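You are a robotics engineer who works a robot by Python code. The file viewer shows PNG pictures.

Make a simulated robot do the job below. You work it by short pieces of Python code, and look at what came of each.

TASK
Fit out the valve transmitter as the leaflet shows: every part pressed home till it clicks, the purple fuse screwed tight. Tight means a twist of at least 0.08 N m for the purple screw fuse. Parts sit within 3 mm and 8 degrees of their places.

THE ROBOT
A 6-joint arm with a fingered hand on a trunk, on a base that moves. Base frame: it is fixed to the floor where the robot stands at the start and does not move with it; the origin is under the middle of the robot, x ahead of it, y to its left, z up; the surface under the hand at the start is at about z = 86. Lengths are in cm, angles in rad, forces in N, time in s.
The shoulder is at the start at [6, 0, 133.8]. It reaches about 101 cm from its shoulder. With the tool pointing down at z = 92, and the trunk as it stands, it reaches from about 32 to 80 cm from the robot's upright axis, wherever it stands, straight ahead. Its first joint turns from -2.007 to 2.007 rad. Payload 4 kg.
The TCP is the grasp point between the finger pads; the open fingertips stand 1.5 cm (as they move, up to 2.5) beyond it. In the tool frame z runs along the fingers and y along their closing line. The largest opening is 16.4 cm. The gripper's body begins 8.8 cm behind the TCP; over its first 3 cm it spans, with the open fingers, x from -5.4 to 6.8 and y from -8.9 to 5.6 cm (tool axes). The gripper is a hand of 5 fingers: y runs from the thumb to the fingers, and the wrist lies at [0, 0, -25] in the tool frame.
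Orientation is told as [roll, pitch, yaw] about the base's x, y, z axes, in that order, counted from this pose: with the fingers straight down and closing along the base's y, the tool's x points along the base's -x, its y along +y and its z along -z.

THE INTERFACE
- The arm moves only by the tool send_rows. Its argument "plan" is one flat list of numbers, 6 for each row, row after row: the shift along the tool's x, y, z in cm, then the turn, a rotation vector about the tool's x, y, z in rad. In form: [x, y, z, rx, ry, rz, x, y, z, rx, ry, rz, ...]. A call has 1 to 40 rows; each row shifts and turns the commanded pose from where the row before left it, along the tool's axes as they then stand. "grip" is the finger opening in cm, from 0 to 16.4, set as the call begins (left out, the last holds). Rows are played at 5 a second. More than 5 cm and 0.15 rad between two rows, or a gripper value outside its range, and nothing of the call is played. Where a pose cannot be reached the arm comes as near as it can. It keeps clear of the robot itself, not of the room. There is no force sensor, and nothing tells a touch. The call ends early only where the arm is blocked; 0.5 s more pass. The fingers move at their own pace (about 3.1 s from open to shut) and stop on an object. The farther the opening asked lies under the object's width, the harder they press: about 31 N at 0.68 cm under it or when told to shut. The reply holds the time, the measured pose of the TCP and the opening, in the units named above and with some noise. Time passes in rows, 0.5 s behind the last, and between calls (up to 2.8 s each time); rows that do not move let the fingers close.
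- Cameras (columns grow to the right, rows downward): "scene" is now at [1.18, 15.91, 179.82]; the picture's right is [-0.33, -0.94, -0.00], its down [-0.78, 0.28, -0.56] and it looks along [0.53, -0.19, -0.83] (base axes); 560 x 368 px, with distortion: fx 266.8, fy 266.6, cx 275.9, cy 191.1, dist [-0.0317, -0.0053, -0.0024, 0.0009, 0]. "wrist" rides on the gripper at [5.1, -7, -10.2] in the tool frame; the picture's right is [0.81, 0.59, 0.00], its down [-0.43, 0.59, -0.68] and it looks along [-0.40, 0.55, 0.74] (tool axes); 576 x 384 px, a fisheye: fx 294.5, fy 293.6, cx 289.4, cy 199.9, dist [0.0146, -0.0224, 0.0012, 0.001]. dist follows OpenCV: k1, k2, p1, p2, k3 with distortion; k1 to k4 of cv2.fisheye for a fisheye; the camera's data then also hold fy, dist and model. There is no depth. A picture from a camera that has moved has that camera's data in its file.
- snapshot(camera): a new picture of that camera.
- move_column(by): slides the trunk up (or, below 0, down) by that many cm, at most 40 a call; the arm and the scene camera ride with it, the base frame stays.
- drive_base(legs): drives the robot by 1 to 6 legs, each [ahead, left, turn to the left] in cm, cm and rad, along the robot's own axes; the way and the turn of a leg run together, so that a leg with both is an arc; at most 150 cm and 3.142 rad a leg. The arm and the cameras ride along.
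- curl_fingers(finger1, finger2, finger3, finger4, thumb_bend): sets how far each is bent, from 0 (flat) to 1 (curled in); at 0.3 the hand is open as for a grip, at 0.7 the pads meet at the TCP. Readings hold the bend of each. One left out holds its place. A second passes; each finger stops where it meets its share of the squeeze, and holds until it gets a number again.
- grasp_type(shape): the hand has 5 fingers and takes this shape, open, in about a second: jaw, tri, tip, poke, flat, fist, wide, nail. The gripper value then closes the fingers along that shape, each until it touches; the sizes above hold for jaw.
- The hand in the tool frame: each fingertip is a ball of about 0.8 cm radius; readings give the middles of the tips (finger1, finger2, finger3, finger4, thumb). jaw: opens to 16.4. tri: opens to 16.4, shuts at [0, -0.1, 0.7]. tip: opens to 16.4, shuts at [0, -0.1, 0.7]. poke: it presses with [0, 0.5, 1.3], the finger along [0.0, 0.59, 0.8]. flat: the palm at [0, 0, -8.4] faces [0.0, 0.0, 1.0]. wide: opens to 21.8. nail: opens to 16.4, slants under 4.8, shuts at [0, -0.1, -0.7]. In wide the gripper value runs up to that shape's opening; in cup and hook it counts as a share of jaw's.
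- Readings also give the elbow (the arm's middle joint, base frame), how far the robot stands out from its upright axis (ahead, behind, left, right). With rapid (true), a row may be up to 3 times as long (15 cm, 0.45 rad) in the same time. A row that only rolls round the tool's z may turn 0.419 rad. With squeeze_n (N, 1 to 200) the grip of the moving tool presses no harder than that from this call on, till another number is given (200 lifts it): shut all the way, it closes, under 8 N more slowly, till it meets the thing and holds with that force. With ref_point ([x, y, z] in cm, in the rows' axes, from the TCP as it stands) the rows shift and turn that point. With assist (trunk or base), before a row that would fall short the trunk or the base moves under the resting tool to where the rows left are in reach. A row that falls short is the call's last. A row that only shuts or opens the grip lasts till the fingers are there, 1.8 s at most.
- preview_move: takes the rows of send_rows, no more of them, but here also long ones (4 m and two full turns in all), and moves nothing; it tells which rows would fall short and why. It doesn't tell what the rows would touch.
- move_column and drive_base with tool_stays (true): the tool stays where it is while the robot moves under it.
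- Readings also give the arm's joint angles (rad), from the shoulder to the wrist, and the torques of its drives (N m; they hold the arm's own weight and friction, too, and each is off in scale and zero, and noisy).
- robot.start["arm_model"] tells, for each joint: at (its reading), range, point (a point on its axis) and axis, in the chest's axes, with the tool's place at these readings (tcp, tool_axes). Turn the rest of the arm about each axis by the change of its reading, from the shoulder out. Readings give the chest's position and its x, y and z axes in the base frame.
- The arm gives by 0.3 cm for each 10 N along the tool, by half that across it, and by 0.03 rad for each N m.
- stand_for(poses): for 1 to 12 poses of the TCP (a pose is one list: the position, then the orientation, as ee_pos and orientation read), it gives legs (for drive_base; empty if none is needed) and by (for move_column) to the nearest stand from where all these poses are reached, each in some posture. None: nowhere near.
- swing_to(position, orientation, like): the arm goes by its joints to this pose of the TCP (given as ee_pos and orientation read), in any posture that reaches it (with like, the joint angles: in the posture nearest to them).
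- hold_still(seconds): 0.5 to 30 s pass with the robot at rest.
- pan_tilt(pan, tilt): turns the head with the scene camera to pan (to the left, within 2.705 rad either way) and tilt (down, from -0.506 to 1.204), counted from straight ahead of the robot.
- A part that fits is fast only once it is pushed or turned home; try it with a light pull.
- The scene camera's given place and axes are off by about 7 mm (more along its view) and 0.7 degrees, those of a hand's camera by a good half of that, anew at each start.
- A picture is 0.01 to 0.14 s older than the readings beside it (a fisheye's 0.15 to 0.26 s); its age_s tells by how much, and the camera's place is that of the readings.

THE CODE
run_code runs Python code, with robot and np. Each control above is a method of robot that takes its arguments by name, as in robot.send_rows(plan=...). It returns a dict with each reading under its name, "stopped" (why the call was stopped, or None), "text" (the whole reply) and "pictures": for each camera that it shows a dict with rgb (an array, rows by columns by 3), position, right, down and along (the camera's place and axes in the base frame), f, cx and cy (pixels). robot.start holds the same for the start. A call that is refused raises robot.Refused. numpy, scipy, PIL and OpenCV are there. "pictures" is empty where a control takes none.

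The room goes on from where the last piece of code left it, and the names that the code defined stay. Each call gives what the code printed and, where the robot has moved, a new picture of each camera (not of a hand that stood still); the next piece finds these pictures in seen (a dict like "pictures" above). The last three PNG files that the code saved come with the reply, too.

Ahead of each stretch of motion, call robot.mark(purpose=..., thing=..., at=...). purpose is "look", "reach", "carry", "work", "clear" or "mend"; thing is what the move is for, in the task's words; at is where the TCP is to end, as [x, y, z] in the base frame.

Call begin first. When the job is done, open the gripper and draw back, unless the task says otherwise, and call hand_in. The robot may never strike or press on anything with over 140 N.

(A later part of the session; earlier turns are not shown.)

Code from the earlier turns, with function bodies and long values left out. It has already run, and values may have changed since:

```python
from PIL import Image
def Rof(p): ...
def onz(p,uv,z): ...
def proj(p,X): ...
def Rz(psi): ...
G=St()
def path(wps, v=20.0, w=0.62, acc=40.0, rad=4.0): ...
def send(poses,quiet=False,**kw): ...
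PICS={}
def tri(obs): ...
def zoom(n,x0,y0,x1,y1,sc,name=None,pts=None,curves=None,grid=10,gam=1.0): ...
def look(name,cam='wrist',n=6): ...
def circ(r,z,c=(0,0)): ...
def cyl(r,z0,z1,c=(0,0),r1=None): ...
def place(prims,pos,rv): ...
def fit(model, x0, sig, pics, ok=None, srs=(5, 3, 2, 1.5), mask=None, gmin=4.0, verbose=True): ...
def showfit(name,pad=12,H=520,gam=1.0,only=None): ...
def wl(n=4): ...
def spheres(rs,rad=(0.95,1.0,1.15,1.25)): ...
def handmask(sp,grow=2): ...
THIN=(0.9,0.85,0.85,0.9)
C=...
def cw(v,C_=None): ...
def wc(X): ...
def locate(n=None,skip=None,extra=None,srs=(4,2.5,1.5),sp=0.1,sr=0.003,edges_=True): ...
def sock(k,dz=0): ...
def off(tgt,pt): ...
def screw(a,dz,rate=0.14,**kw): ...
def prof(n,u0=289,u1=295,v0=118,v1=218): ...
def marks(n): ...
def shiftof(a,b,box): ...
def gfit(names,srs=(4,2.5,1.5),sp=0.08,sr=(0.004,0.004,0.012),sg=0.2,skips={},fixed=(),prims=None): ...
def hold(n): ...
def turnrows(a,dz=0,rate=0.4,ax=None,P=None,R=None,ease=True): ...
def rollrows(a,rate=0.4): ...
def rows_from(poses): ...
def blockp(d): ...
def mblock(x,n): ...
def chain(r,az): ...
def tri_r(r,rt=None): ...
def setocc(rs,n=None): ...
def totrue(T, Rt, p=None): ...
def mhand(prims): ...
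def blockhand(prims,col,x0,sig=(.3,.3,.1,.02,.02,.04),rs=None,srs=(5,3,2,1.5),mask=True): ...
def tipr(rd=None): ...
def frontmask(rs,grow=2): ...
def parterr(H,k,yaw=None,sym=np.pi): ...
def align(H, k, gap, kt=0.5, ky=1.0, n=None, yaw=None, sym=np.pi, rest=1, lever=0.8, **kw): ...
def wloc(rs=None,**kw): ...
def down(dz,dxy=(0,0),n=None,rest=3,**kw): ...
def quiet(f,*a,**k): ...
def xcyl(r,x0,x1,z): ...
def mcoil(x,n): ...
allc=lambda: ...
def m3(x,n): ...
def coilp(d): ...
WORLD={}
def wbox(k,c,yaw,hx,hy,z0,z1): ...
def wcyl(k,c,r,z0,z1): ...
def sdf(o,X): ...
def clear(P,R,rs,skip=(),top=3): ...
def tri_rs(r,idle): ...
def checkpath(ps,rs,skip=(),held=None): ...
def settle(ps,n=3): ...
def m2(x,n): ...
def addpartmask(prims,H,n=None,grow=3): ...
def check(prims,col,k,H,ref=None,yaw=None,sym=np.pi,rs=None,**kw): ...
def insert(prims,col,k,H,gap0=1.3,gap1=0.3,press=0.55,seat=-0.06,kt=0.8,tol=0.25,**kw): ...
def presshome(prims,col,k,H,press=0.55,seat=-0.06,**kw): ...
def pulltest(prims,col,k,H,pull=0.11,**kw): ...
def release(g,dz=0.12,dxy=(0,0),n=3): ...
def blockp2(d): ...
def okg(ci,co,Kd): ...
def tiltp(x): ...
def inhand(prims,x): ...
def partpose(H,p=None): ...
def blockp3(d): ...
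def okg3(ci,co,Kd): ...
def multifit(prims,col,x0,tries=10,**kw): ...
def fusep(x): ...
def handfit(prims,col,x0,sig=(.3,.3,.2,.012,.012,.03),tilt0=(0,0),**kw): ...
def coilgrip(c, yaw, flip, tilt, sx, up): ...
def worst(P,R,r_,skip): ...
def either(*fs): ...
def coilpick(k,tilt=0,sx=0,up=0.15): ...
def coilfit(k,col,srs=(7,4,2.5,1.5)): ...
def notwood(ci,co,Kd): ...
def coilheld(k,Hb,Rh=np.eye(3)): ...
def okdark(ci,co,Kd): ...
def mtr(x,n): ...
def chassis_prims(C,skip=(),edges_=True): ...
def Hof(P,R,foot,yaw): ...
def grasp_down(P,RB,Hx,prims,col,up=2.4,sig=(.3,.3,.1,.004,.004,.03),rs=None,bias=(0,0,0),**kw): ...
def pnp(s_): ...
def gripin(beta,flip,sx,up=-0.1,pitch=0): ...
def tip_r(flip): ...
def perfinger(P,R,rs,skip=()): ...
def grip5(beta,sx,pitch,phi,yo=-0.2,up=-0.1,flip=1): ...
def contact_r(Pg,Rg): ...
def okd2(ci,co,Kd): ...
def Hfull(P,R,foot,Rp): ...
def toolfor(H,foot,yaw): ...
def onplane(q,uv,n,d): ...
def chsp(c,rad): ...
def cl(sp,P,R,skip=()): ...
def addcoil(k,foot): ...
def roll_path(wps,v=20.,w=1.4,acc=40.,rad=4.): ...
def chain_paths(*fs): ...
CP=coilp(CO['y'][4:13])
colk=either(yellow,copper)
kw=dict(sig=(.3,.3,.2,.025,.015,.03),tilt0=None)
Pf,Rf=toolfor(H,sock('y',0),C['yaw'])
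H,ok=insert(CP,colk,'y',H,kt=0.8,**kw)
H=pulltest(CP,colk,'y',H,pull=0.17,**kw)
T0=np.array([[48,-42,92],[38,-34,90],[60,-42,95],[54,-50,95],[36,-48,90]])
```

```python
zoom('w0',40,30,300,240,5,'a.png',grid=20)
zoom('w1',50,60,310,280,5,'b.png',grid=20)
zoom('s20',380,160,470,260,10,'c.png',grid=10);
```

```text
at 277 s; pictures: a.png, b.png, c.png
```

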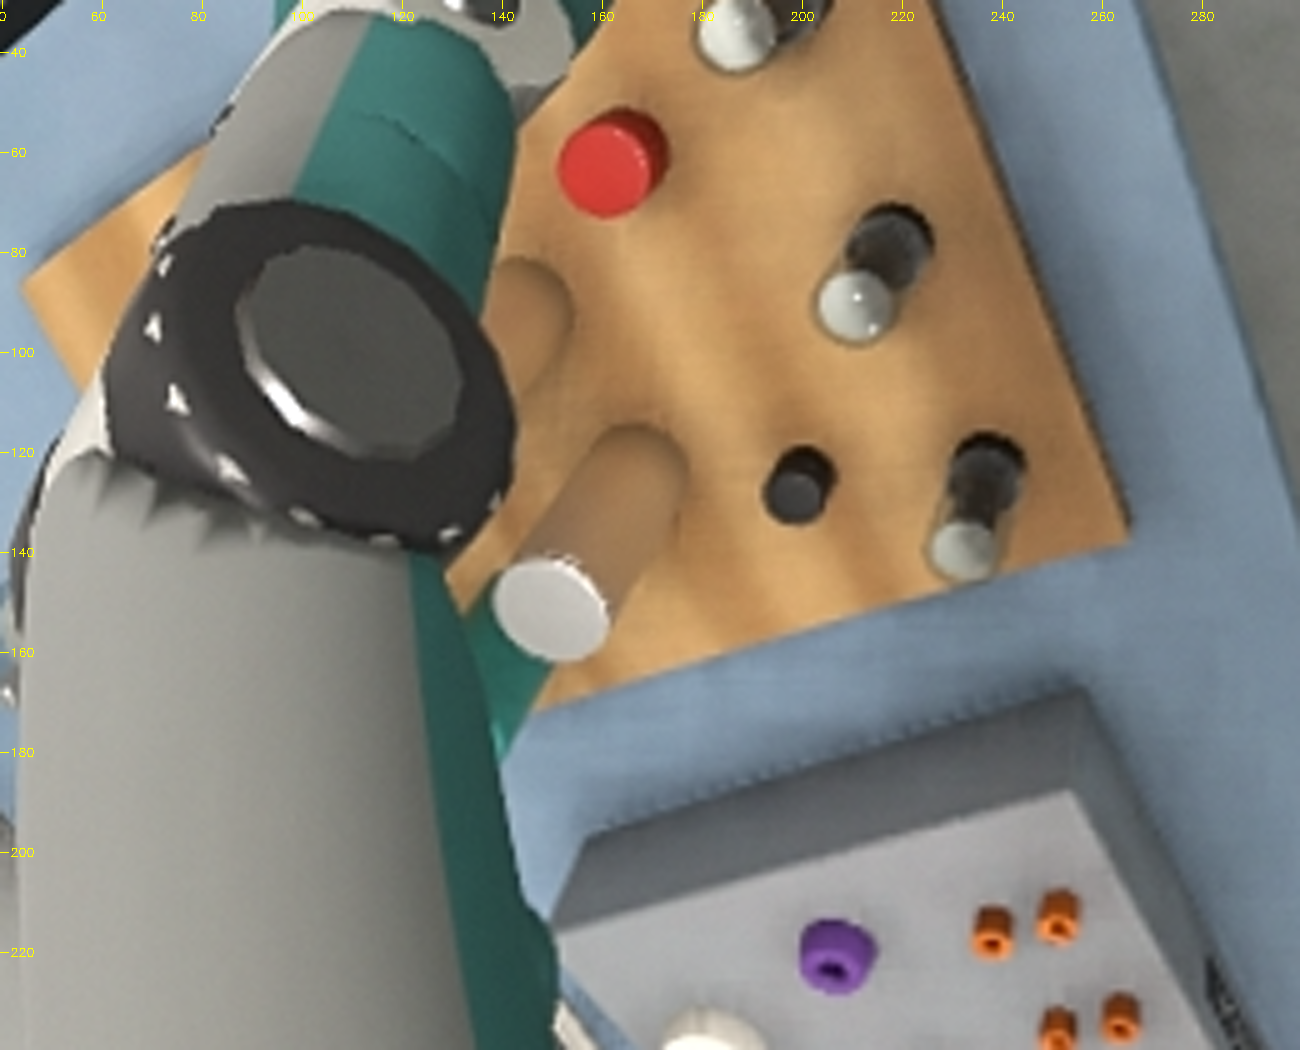

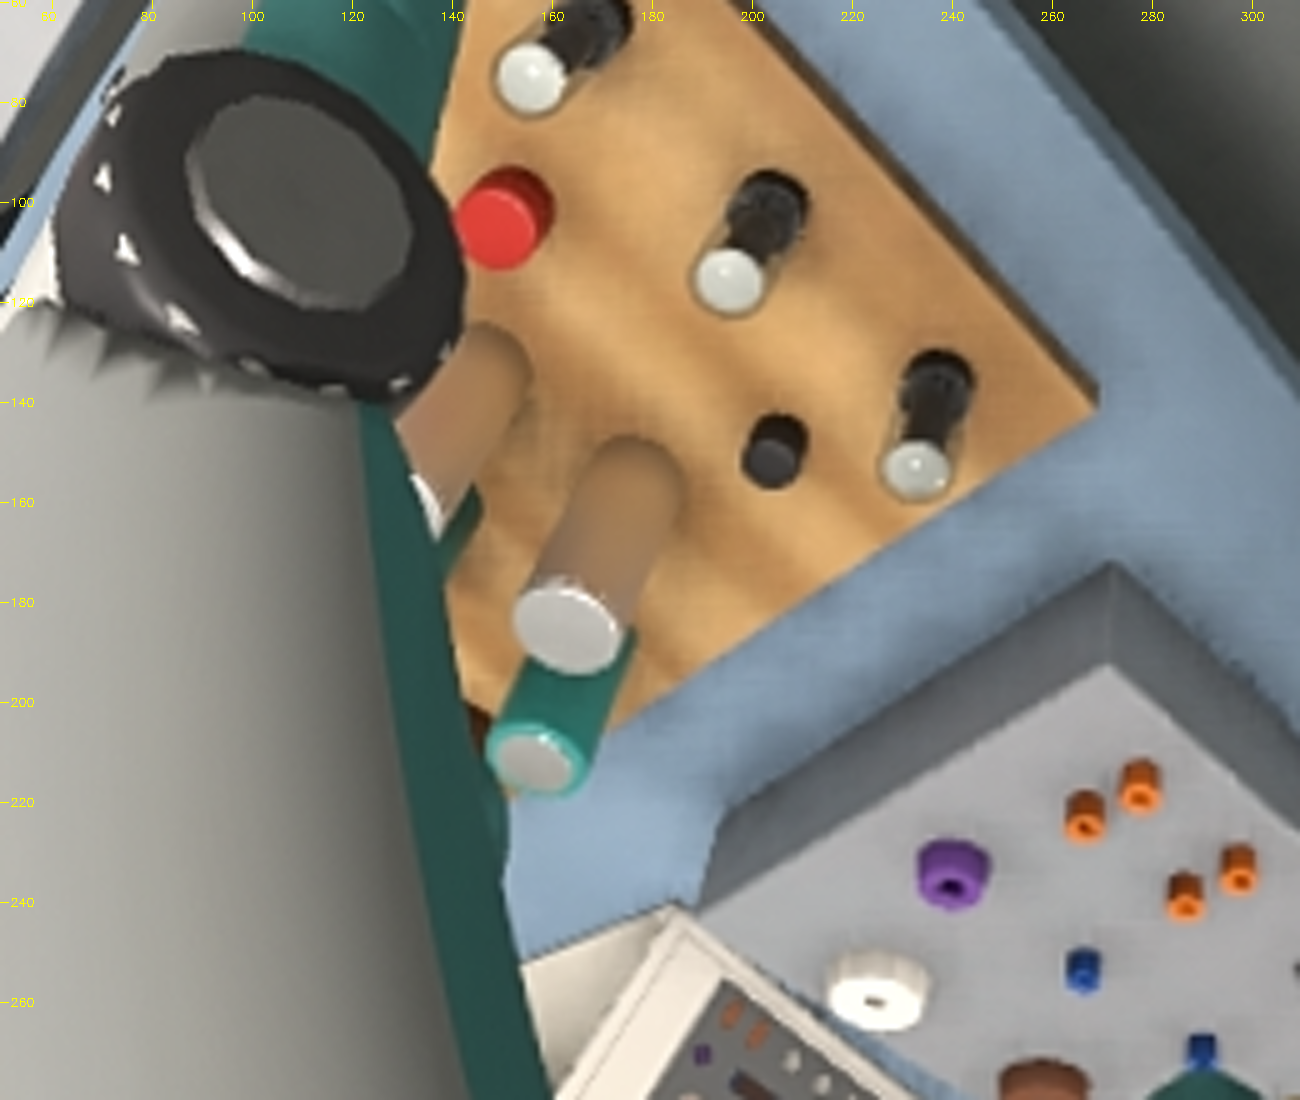

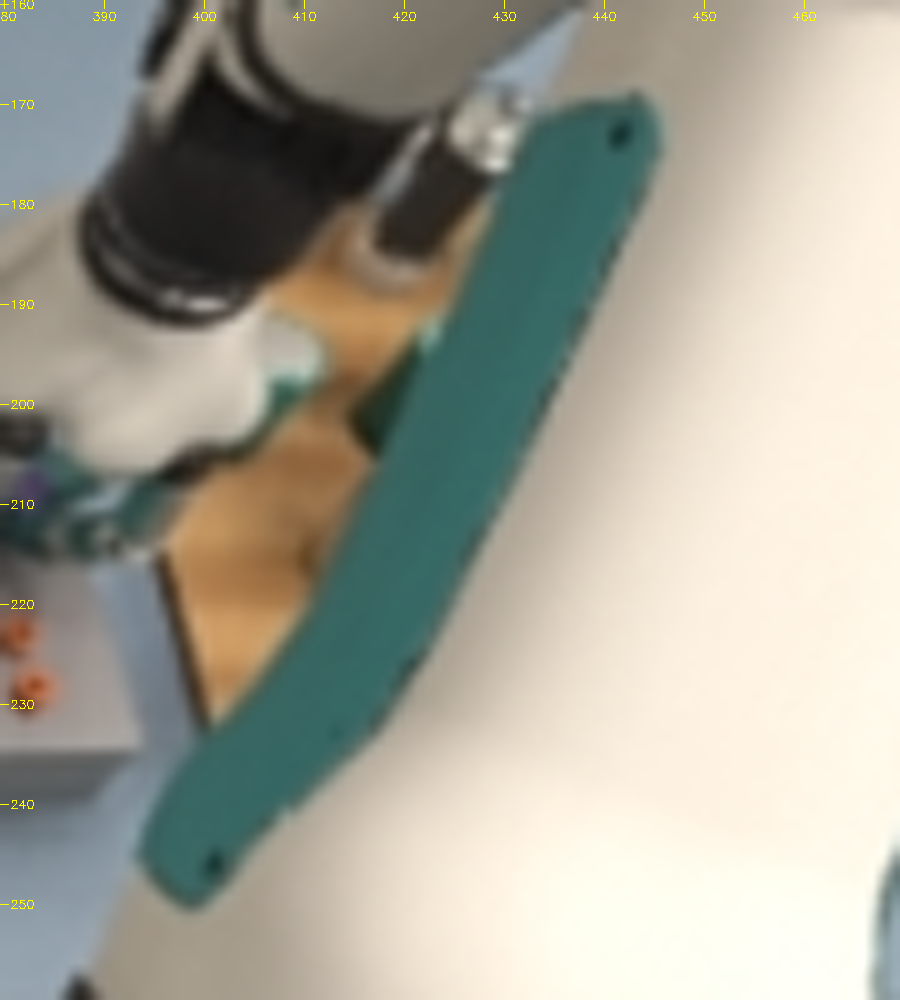

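```python
def big(n,name=None,sc=2.2,gam=0.9): return zoom(n,0,0,576,384,sc,name,grid=20,gam=gam)
Image.fromarray(np.concatenate([zoom('w25',20,120,300,384,3,grid=20),zoom('w14',200,120,480,384,3,grid=20)],1)).save('a.png')
Image.fromarray(np.concatenate([zoom('w68',380,100,576,340,4,grid=20),zoom('w75',20,140,216,380,4,grid=20)],1)).save('b.png')
zoom('s82',380,160,470,260,10,'c.png',grid=10);
```

```text
at 277 s; pictures: a.png, b.png, c.png
```

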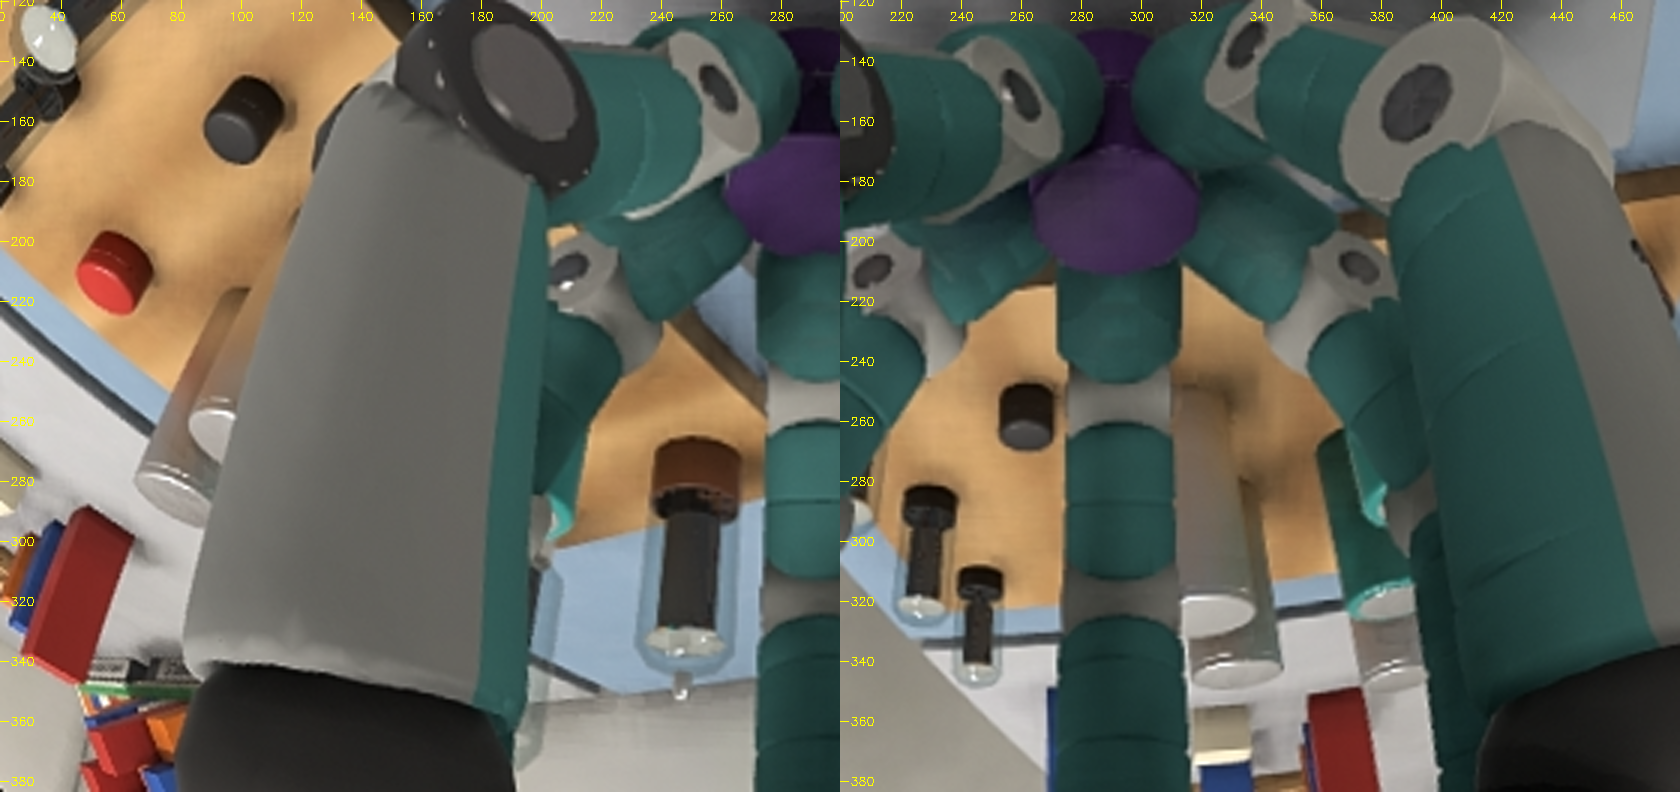

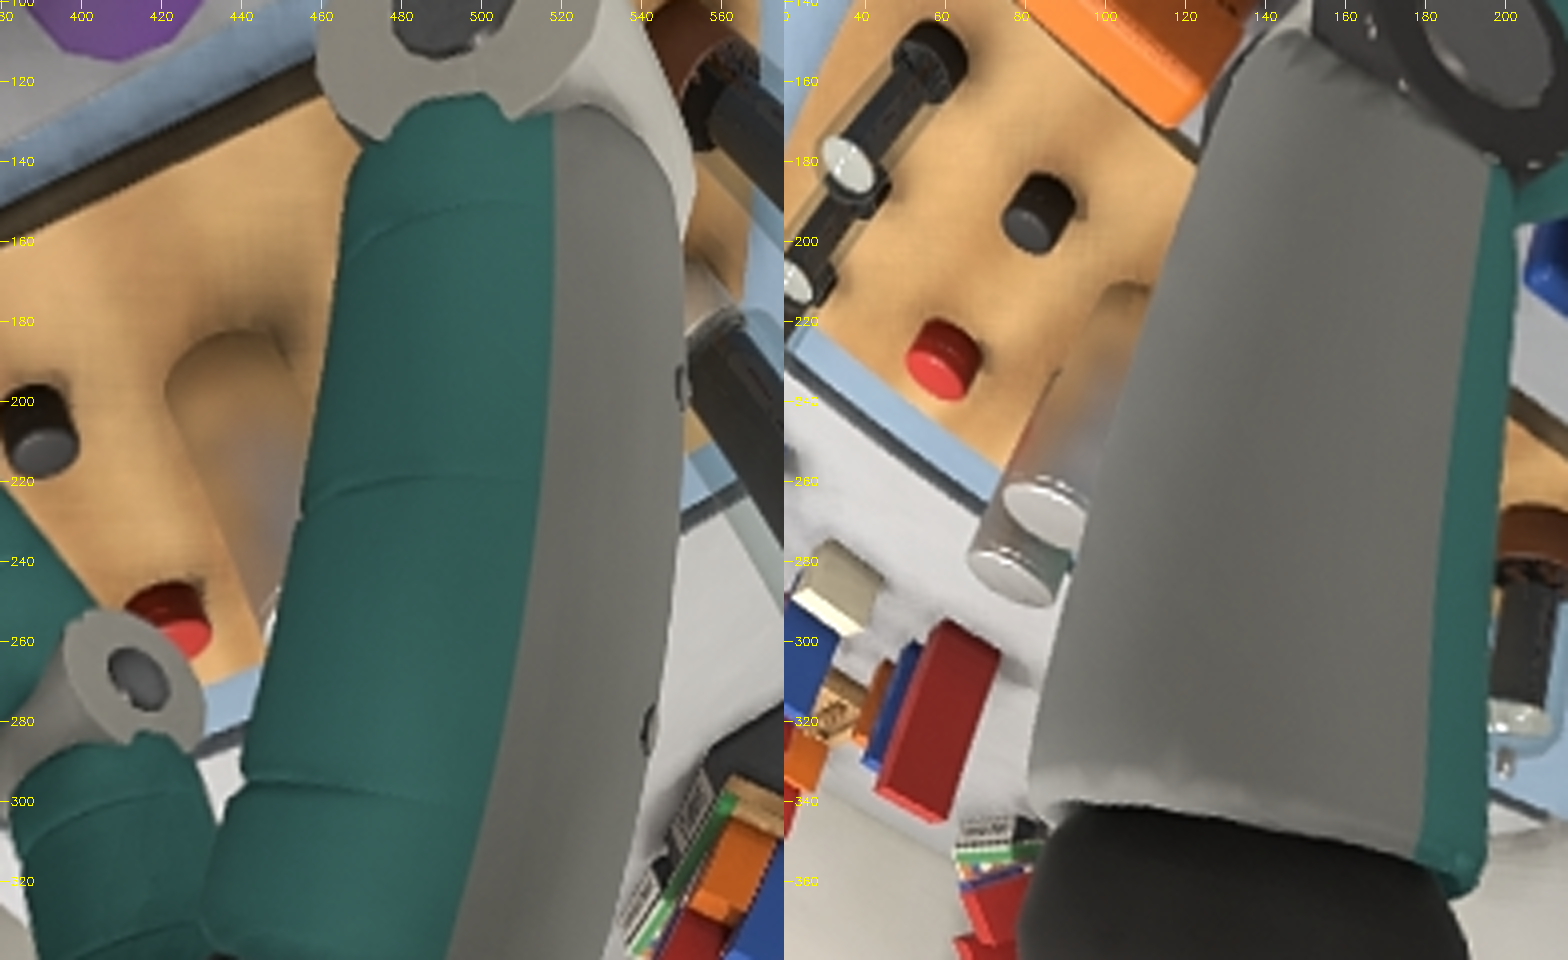

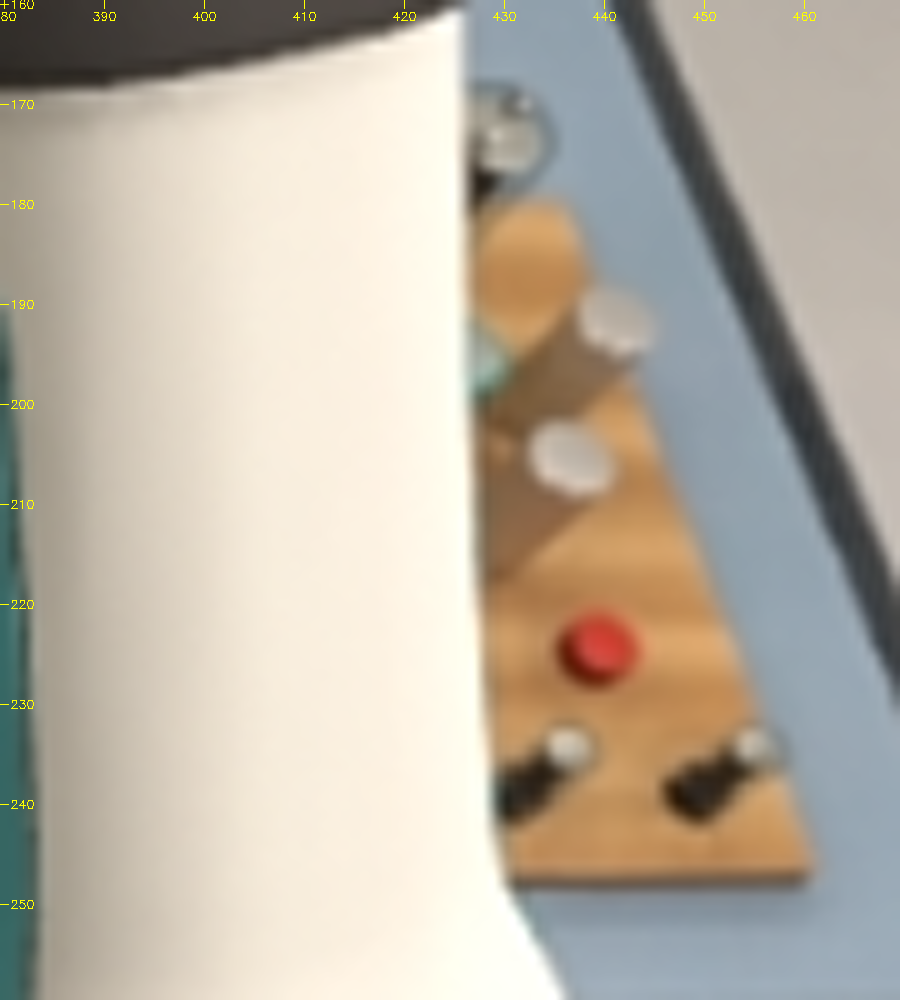

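```python
OB={'vA':[('w0',(232.2,139.6)),('w1',(232.8,153.2)),('w25',(35.7,133.7)),('w75',(35.9,181.1))],
'vB':[('w0',(210.8,90.6)),('w1',(195.4,116)),('w14',(226.3,321.3)),('w75',(22.4,209.6)),('s82',(436.3,234.2))],
'vC':[('w0',(187,36.6)),('w1',(155.8,75.4)),('w14',(245.7,343.7)),('s82',(455,234))],
'capk':[('w0',(198.8,128.4)),('w1',(203.8,151.8)),('w25',(96.3,165.7)),('w14',(261.7,265.3)),('w75',(81.6,196.9))],
'capr':[('w0',(160.2,63.8)),('w1',(148.8,105.2)),('w25',(55,215.3)),('w75',(58.1,232.6)),('s82',(440,224.2))],
'sh1':[('w0',(150,151.4)),('w1',(163.2,185.6)),('w14',(323.7,324.7)),('w75',(85.4,267.9))],
'sh2':[('w25',(79,286.3)),('w14',(332,344.7)),('w75',(76.9,284.1)),('s82',(436.8,205.3))],
'sh3':[('w14',(384,346.3)),('s82',(441.2,191.6))],
'te1':[('w1',(157,211.6)),('w14',(381.3,320.7))],
'brown':[('w25',(247,350.3)),('w75',(200.1,332.6))]}
TOP={}
for k,o in OB.items():
    X,e=tri([(n,np.array(uv)) for n,uv in o]); TOP[k]=X; print(k,X.round(2),wc(X).round(2),[a.tolist() for a in e])
sn=look('s103','scene',8); zoom('s103',380,150,480,260,9,'a.png'); zoom('s0',320,140,430,240,9,'b.png'); zoom('s1',380,150,480,260,9,'c.png');
```

```text
vA [ 37.82 -35.51  92.25] [ 29.34 -10.59   0.13] [[0.9, 0.1], [0.5, -0.3], [2.4, 3.4], [-1.0, -0.4]]
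vB [ 35.48 -42.04  92.24] [ 36.27 -10.83   0.12] [[-0.1, 0.9], [0.1, -0.2], [0.8, -1.2], [-0.8, 0.3], [0.2, 0.1]]
vC [ 33.01 -48.57  92.39] [ 43.24 -11.2    0.27] [[-0.2, 0.6], [-0.4, 0.4], [-0.3, -0.8], [0.4, 0.1]]
capk [ 41.97 -38.67  89.18] [31.09 -5.68 -2.94] [[0.2, 0.2], [-0.0, -0.5], [3.0, 2.3], [-0.7, -1.1], [-2.1, 0.0]]
capr [ 38.93 -48.5   89.23] [41.38 -5.58 -2.89] [[2.0, -0.1], [0.8, -0.8], [4.3, 3.2], [-1.9, 0.0], [0.3, -0.0]]
sh1 [ 45.86 -41.96  94.96] [33.04 -0.96  2.84] [[-0.3, 0.3], [-0.8, -0.3], [-4.3, -0.4], [2.1, 1.4]]
sh2 [ 44.43 -47.64  95.01] [38.88 -0.6   2.89] [[5.8, 2.4], [-2.1, -0.1], [-1.7, 0.0], [0.4, 0.4]]
sh3 [ 48.89 -53.09  95.09] [42.72  5.3   2.96] [[0.9, 0.4], [-0.0, 0.3]]
te1 [ 50.89 -41.35  95.97] [30.93  3.64  3.85] [[-2.3, 2.3], [-4.8, -3.6]]
brown [ 61.35 -47.06  95.53] [33.19 15.34  3.41] [[0.2, -0.7], [-0.2, 0.5]]
at 277 s; pictures: a.png, b.png, c.png
```

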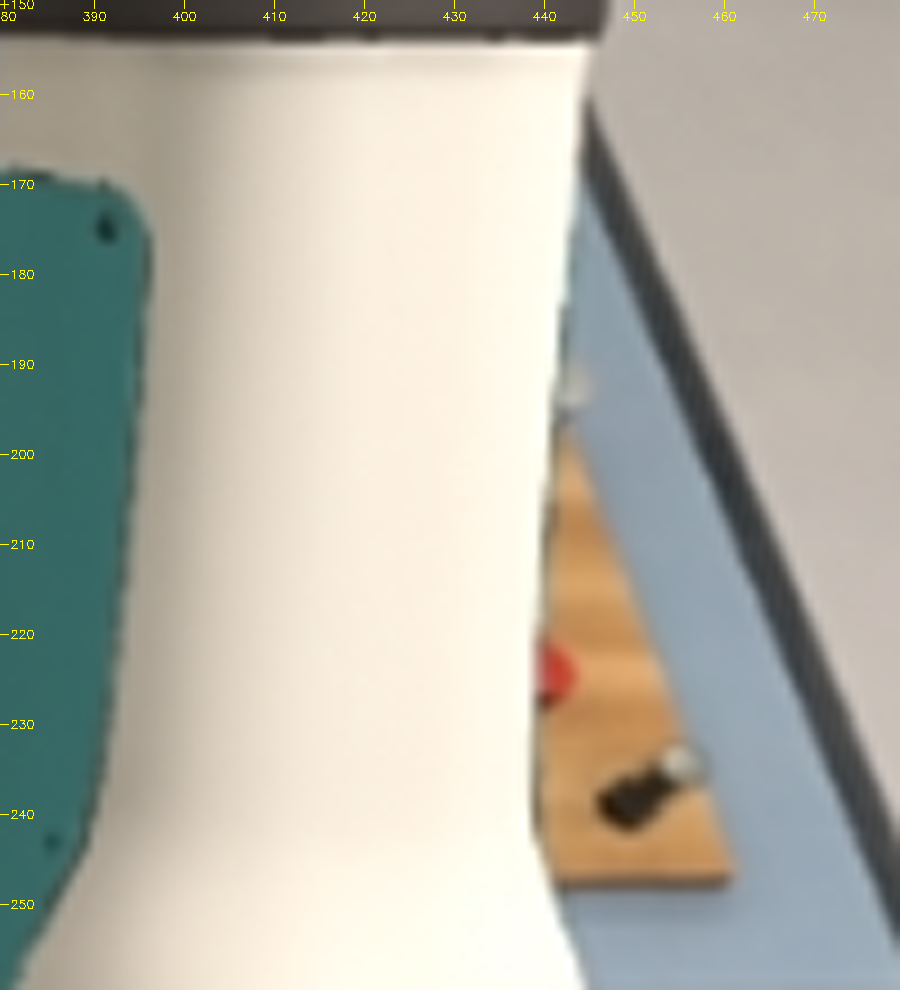

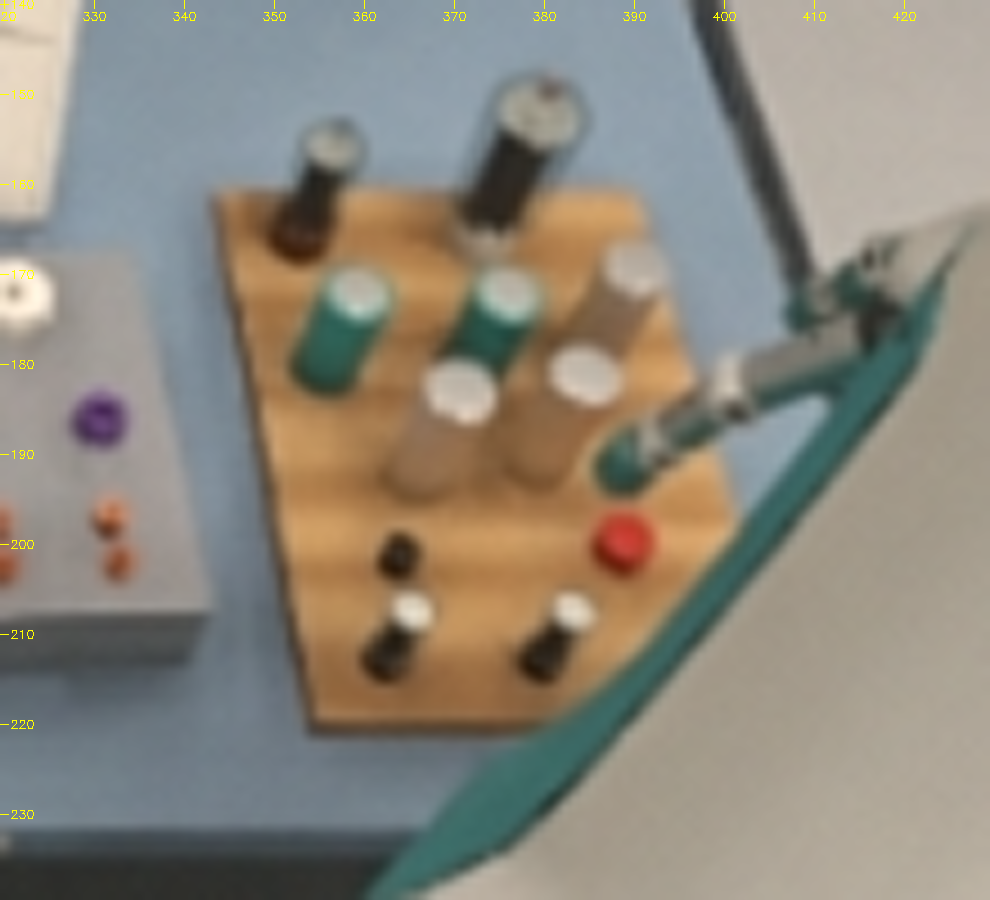

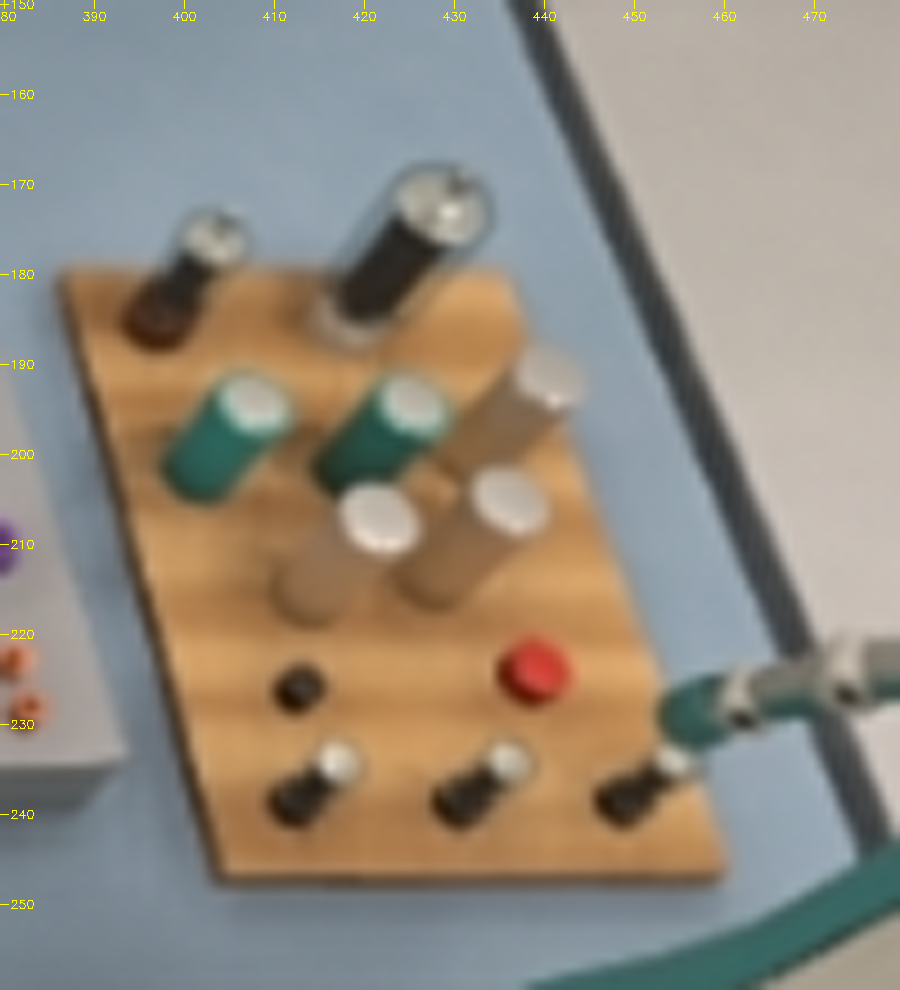

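```python
B1={'vA':(412.2,238.8),'vB':(430.6,238.8),'vC':(448.7,238.4),'capk':(412.6,226.4),'capr':(438.2,224.9),'sh1':(414.1,215.4),'sh2':(428,213.4),'sh3':(432.3,199.8),'te1':(401.8,201.8),'te2':(418.7,201.3),'brown':(396.9,185.1),'white':(418.7,184.6)}
for k,uv in B1.items():
    X=onz(PICS['s1'],[uv],87.7)[0]; print(k,X.round(2),wc(X).round(2),(TOP[k]-X).round(2) if k in TOP else '')
for k,uv,b in[('te1',(408,194.6),'te1'),('te2',(425.3,194.6),'te2'),('brown',(404.8,174.2),'brown'),('white',(430.4,170),'white'),('sh1',(421.9,207.2),'sh1')]:
    X=onz(PICS['s1'],[B1[b]],87.7)[0]; zs=np.arange(90,104,0.05); e=[np.linalg.norm(proj(PICS['s1'],[X[0],X[1],z])[0]-uv) for z in zs]; print(k,'top',zs[np.argmin(e)].round(2),min(e).round(1))
print(wc(onz(PICS['s1'],[(386,179.7),(435.3,180),(460,246),(404.3,246.5)],87.7)).round(1))
```

```text
vA [ 37.93 -35.78  87.7 ] [ 29.57 -10.4   -4.42] [-0.11  0.27  4.55]
vB [ 35.43 -42.39  87.7 ] [ 36.62 -10.77  -4.42] [0.06 0.35 4.54]
vC [ 33.06 -49.06  87.7 ] [ 43.7  -11.    -4.42] [-0.05  0.49  4.69]
capk [ 42.18 -39.02  87.7 ] [31.36 -5.37 -4.42] [-0.21  0.35  1.48]
capr [ 39.14 -48.92  87.7 ] [41.71 -5.25 -4.42] [-0.21  0.42  1.53]
sh1 [ 45.98 -42.48  87.7 ] [33.5  -0.69 -4.42] [-0.12  0.52  7.26]
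sh2 [ 44.76 -48.32  87.7 ] [39.44 -0.08 -4.42] [-0.33  0.69  7.31]
sh3 [ 49.36 -54.06  87.7 ] [43.5   6.05 -4.42] [-0.47  0.97  7.39]
te1 [ 52.99 -41.5   87.7 ] [30.44  5.69 -4.42] [-2.1   0.15  8.27]
te2 [ 50.75 -48.24  87.7 ] [37.54  5.61 -4.42] 
brown [ 60.68 -44.36  87.7 ] [30.82 13.88 -4.42] [ 0.67 -2.71  7.83]
white [ 57.65 -53.38  87.7 ] [40.33 13.74 -4.42] 
te1 top 93.35 0.4
te2 top 93.05 0.4
brown top 95.55 0.3
white top 97.85 0.1
sh1 top 94.3 0.0
[[ 26.9  16.8  -4.4]
 [ 48.5  15.8  -4.4]
 [ 46.9 -14.2  -4.4]
 [ 25.6 -13.2  -4.4]]
at 277 s; pictures: none, as the robot has not moved
```

```python
TR={k:TOP[k][:2].copy() for k in('vA','vB','vC','capk','capr','sh1','sh2')}
for k,o in[('sh3',(-0.3,0.7)),('te1',(-0.2,0.4)),('te2',(-0.2,0.5)),('brown',(-0.2,0.45)),('white',(-0.25,0.6))]: TR[k]=onz(PICS['s1'],[B1[k]],87.7)[0][:2]+o
DIM={'vA':(1.25,93),'vB':(1.25,93),'vC':(1.25,93),'capk':(1.0,89.3),'capr':(1.5,89.3),'sh1':(1.8,95.1),'sh2':(1.8,95.1),'sh3':(1.8,95.1),'te1':(1.9,94.4),'te2':(1.9,94.4),'brown':(1.9,96.8),'white':(2.7,99.2)}
for k in TR: wcyl(k,TR[k],DIM[k][0],87,DIM[k][1])
wbox('trayR',cw([36.9,1.2,0]),C['yaw']-0.045,10.8,15.1,86,87.7)
print(WORLD['fuse'],WORLD['O1'])
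robot.mark(purpose='clear',thing='yellow coil',at=list(G.P+[0,0,6]))
release(4.2,dz=0.15,n=3); print(G.r['grip_width'],G.r['fingertips'])
p=wl(); zoom(G.n,200,90,400,270,4,'a.png');
```

```text
('cyl', array([ 51.236, -27.389]), 1.25, 92, 94.9) ('box', array([ 46.681, -20.137]), np.float64(-1.8802625965186732), 0.67, 1.77, 93, 95.2)
4.13 [[10.1, -3.13, -0.06], [1.66, 2.24, 0.59], [-1.65, 2.25, 0.62], [-9.61, -3.16, 0.3], [0.01, -2.74, 0.78]]
at 278 s; pictures: scene, wrist, a.png
```

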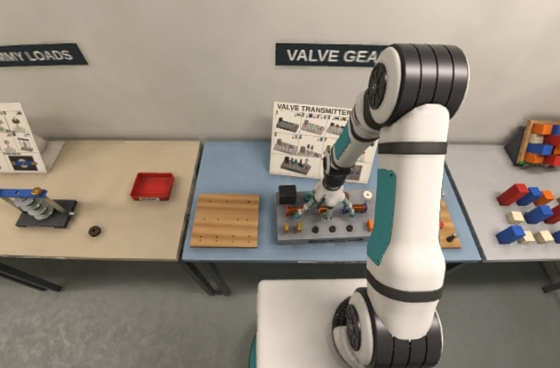

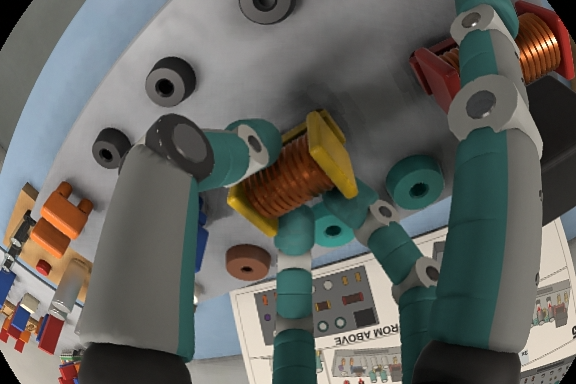

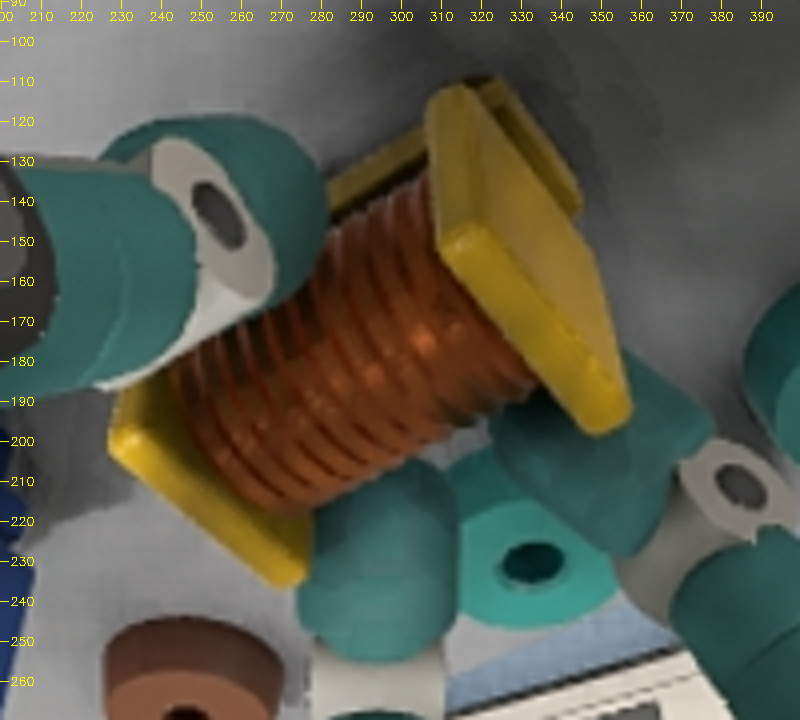

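```python
addcoil('y',sock('y',0.02))
Rc0=Rz(C['yaw']); yb=G.R[:,1]
ps=path([(G.P+yb*0.15+[0,0,0.3],G.R),(G.P+yb*0.15+[0,0,3.0],G.R),(G.P+[-0.6,-1.0,5.5],Rc0)],v=10,acc=20,rad=1.2); send(ps,grip=5.4,quiet=True)
Ph=np.r_[TR['vA'],96.0]
robot.mark(purpose='reach',thing='small valve',at=list(np.r_[TR['vA'],91.8]))
G.r=robot.grasp_type(shape='jaw'); print(G.r['fingertips'])
ps=path([(np.r_[G.P[:2]*0.2+Ph[:2]*0.8,101.5],Rc0),(Ph+[0,0,2.5],Rc0),(Ph,Rc0)],v=16,acc=25,rad=4)
print(len(ps),[ (i,clear(P,R,max(2.9,9-i*0.5),(),1)[0]) for i,(P,R) in enumerate(ps)][-8:])
send(settle(ps,4),grip=4.2); print(G.r['fingertips'])
p=wl(); big(G.n,'a.png',2.4);
```

```text
[[8.63, -2.73, 0.64], [5.23, 7.1, 0.69], [-5.21, 7.26, 0.67], [-8.25, -2.72, 0.95], [-0.03, -8.84, 0.79]]
15 [(7, (3.14, 'COILb', 1)), (8, (5.0, 'O2', 1)), (9, (4.66, 'O2', 0)), (10, (5.23, 'O2', 0)), (11, (4.72, 'vA', 3)), (12, (3.55, 'vA', 4)), (13, (2.26, 'vA', 4)), (14, (1.85, 'vA', 4))]
t 285.5 ee [37.77, -35.67, 96.33] [0.001, -0.003, -1.876] err [-0.05 -0.16  0.33] [-3. -0.  4.] grip 4.28 q [0.796, 0.759, 0.0, 1.958, -0.002, 0.419, -0.829]
[[2.86, -0.88, 0.69], [1.68, 2.34, 0.66], [-1.74, 2.3, 0.72], [-2.81, -0.9, 0.65], [0.0, -2.93, 0.6]]
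at 285 s; pictures: scene, wrist, a.png
```

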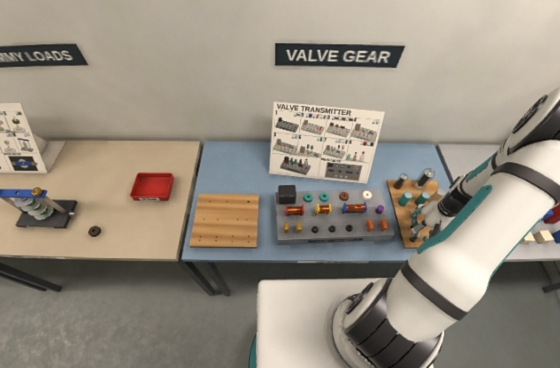

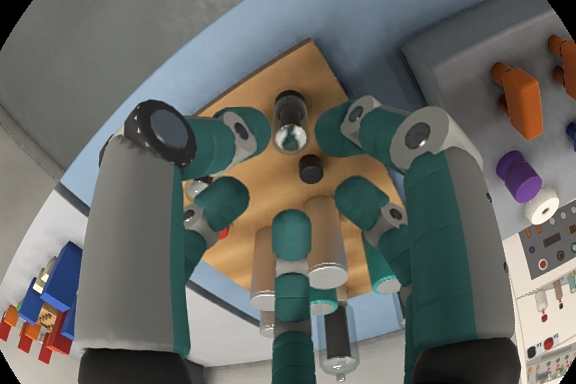

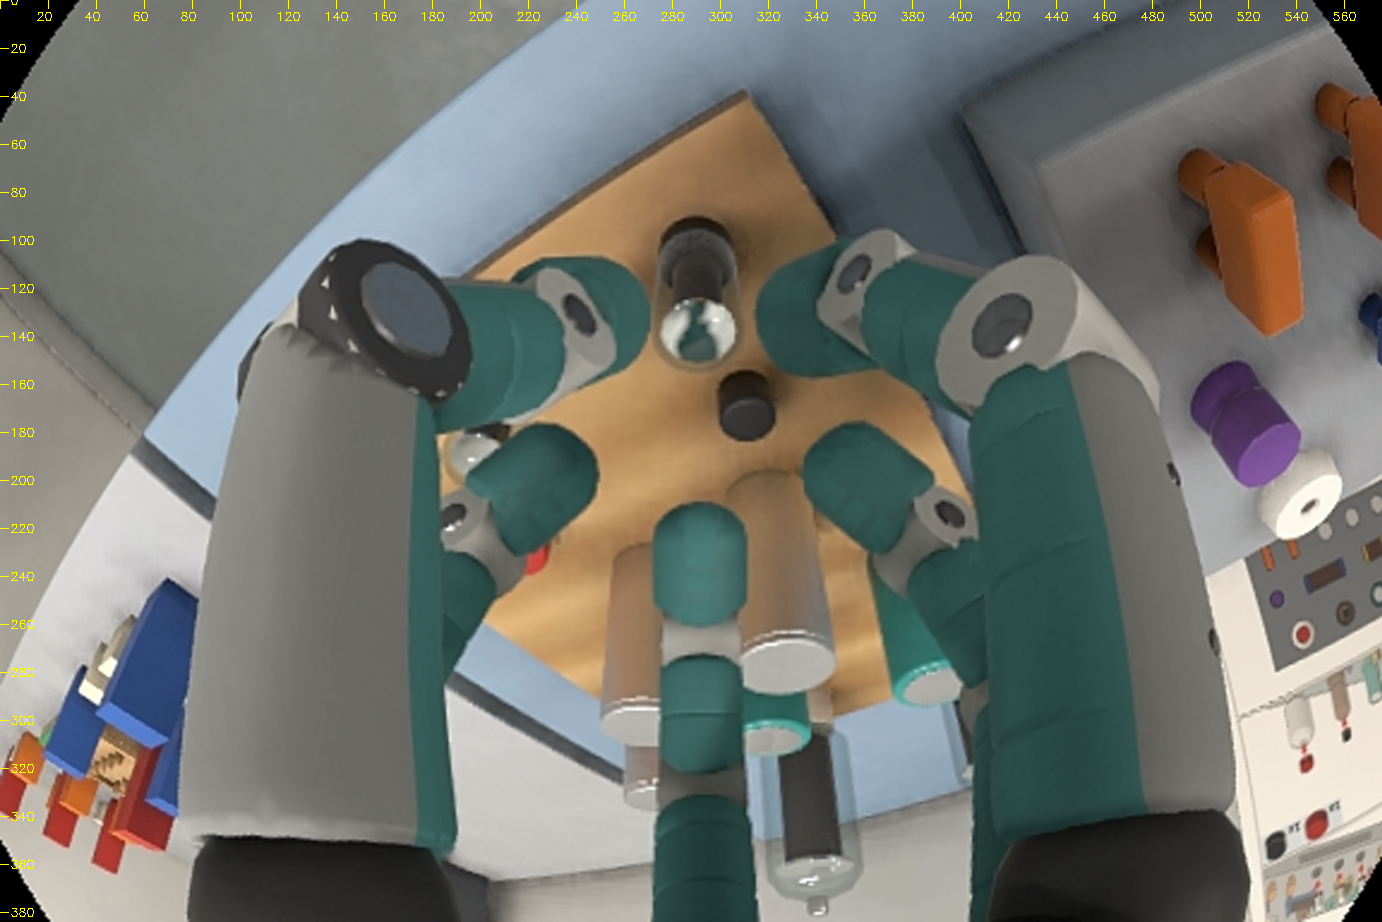

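```python
wA=G.n; sn=look('s105','scene',8)
G.occ=handmask(spheres(tipr(),THIN),3); PICS[wA]['occ']=G.occ
P,R=locate(srs=(6,4,2.5,1.5)); print(P,P-G.P)
Image.fromarray(np.concatenate([zoom(wA,262,80,322,165,10,gam=0.7),zoom('w14',205,270,265,355,10,gam=0.7)],1)).save('a.png')
zoom('s105',265,95,400,250,7,'b.png');
```

```text
fit [-0.154  0.016 -0.109 -0.002 -0.001  0.   ] sd [0.011 0.031 0.027 0.002 0.001 0.001] n [388] rms 0.30
[ 37.822 -35.529  96.298] [ 0.001 -0.019  0.298]
at 285 s; pictures: a.png, b.png
```

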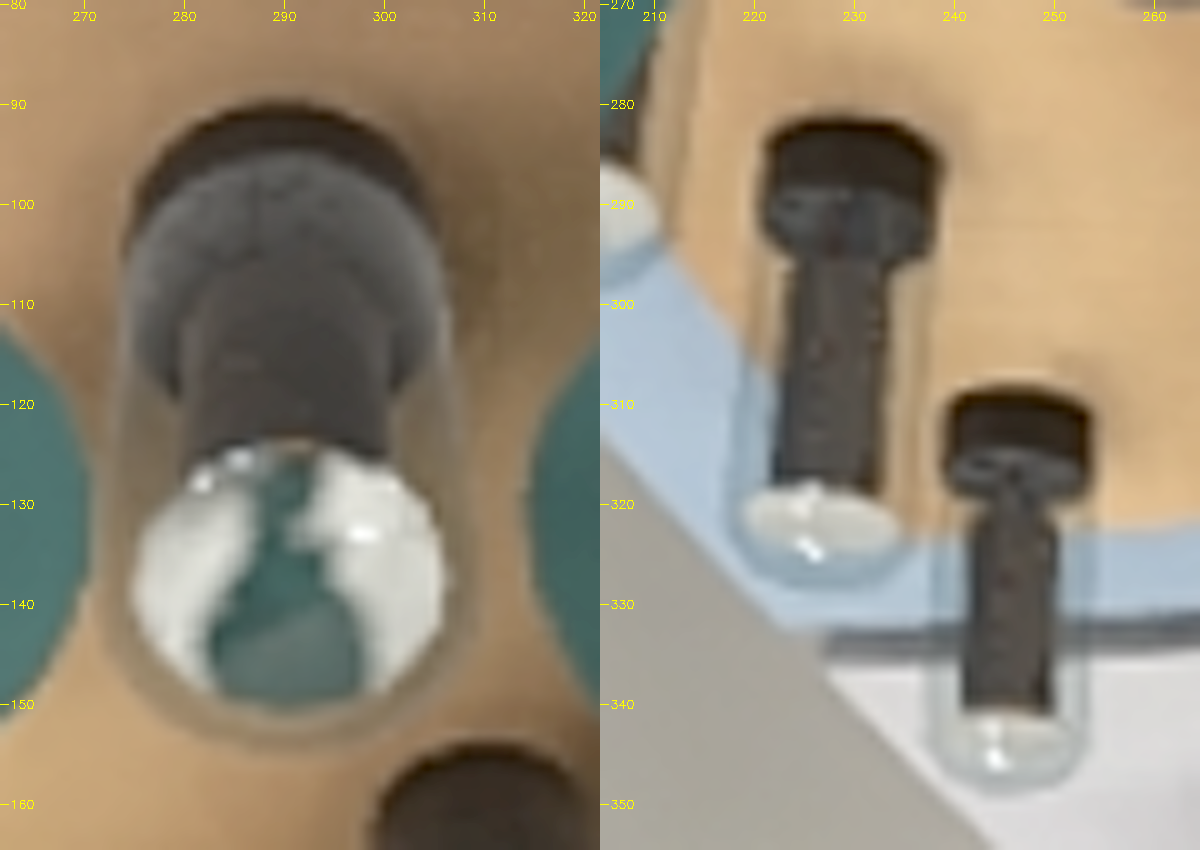

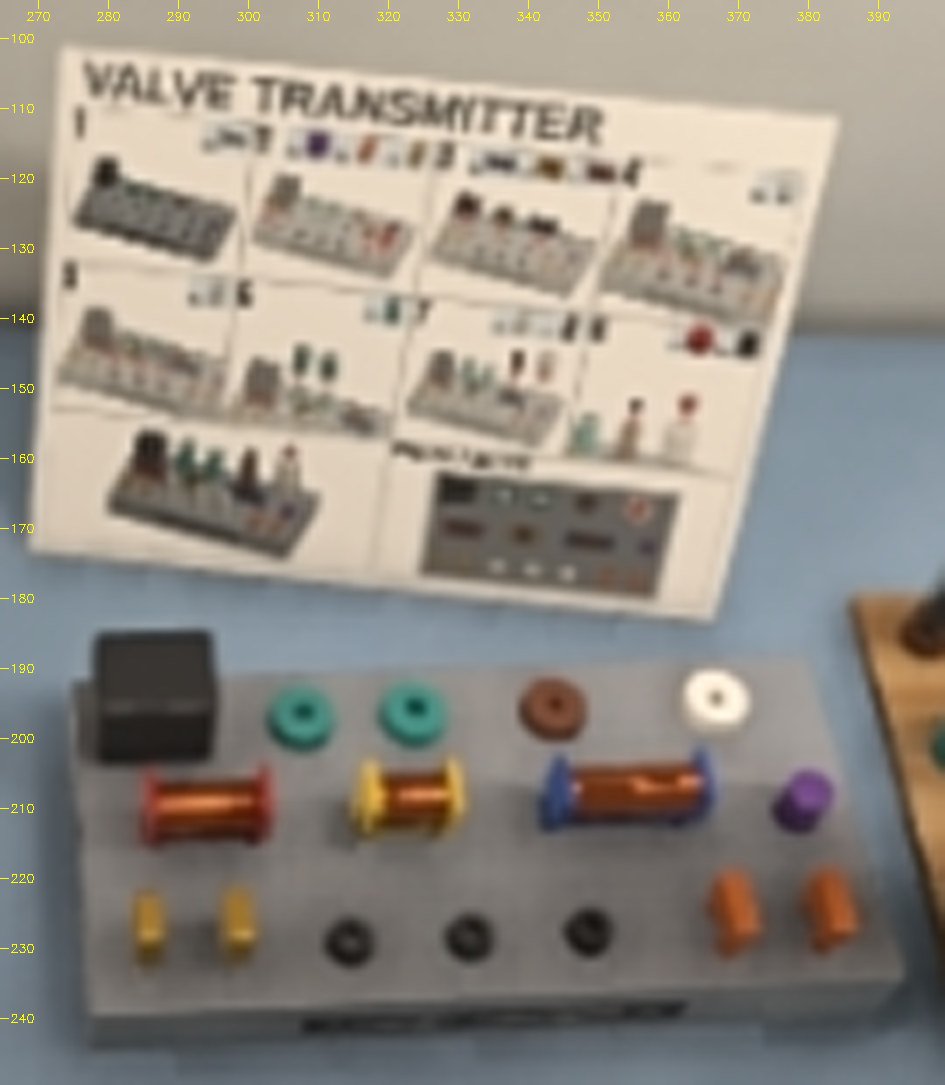

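```python
def dome(r,z0,z1,rr,n=6):
    return np.concatenate([circ(r,z0)]+[circ(r-rr+rr*np.cos(a),z1-rr+rr*np.sin(a)) for a in np.linspace(0,np.pi/2,n)])
def valvep(d):
    rb,hb,rg,hg,rr,ra,rd,zd=d
    return [[('hull',cyl(rb,0,hb)),('hull',cyl(ra,hb+0.4,zd-0.3)),('hull',cyl(rd,zd-0.05,zd))],[('hull',dome(rg,hb,hg,rr))],[('ring',circ(rd,zd))]]
def tagged(n,ts):
    p=PICS[n] if isinstance(n,str) else n; return [dict(p,tag=t,name=n) for t in ts]
VD=np.array([1.05,0.9,1.05,5.1,0.7,0.6,0.85,4.6])
def mv(x,n):
    out=[]
    for i in n['which']: out+=place(valvep(x[7:15])[n['tag']],[x[2*i],x[2*i+1],x[6]],[0,0,0])
    return out
pics=[]
for n,wh in[(wA,[0]),('w14',[1,2]),('w0',[0,1]),('w1',[0,1,2])]:
    for q in tagged(n,[0,1]): q['which']=wh; pics.append(q)
x0=np.r_[TR['vA'],TR['vB'],TR['vC'],87.65,VD]
x=fit(mv,x0,[.3]*6+[.15,.1,.2,.1,.3,.2,.1,.1,.2],pics,srs=(4,2.5,1.5,1.2),gmin=2.0)
G.fit=[G.fit[i] for i in(0,1,2,3)]; showfit('a.png',gam=0.7,H=700)
```

```text
fit [ 37.824 -35.584  35.375 -42.081  32.941 -48.57   87.86    1.022   0.047   1.033   4.857   0.951   0.603   0.823   4.54 ] sd [0.005 0.006 0.009 0.009 0.01  0.01  0.024 0.009 0.03  0.005 0.059 0.083 0.008 0.007 0.029] n [88, 100, 120, 139, 83, 96, 135, 153] rms 0.28
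at 285 s; pictures: a.png
```

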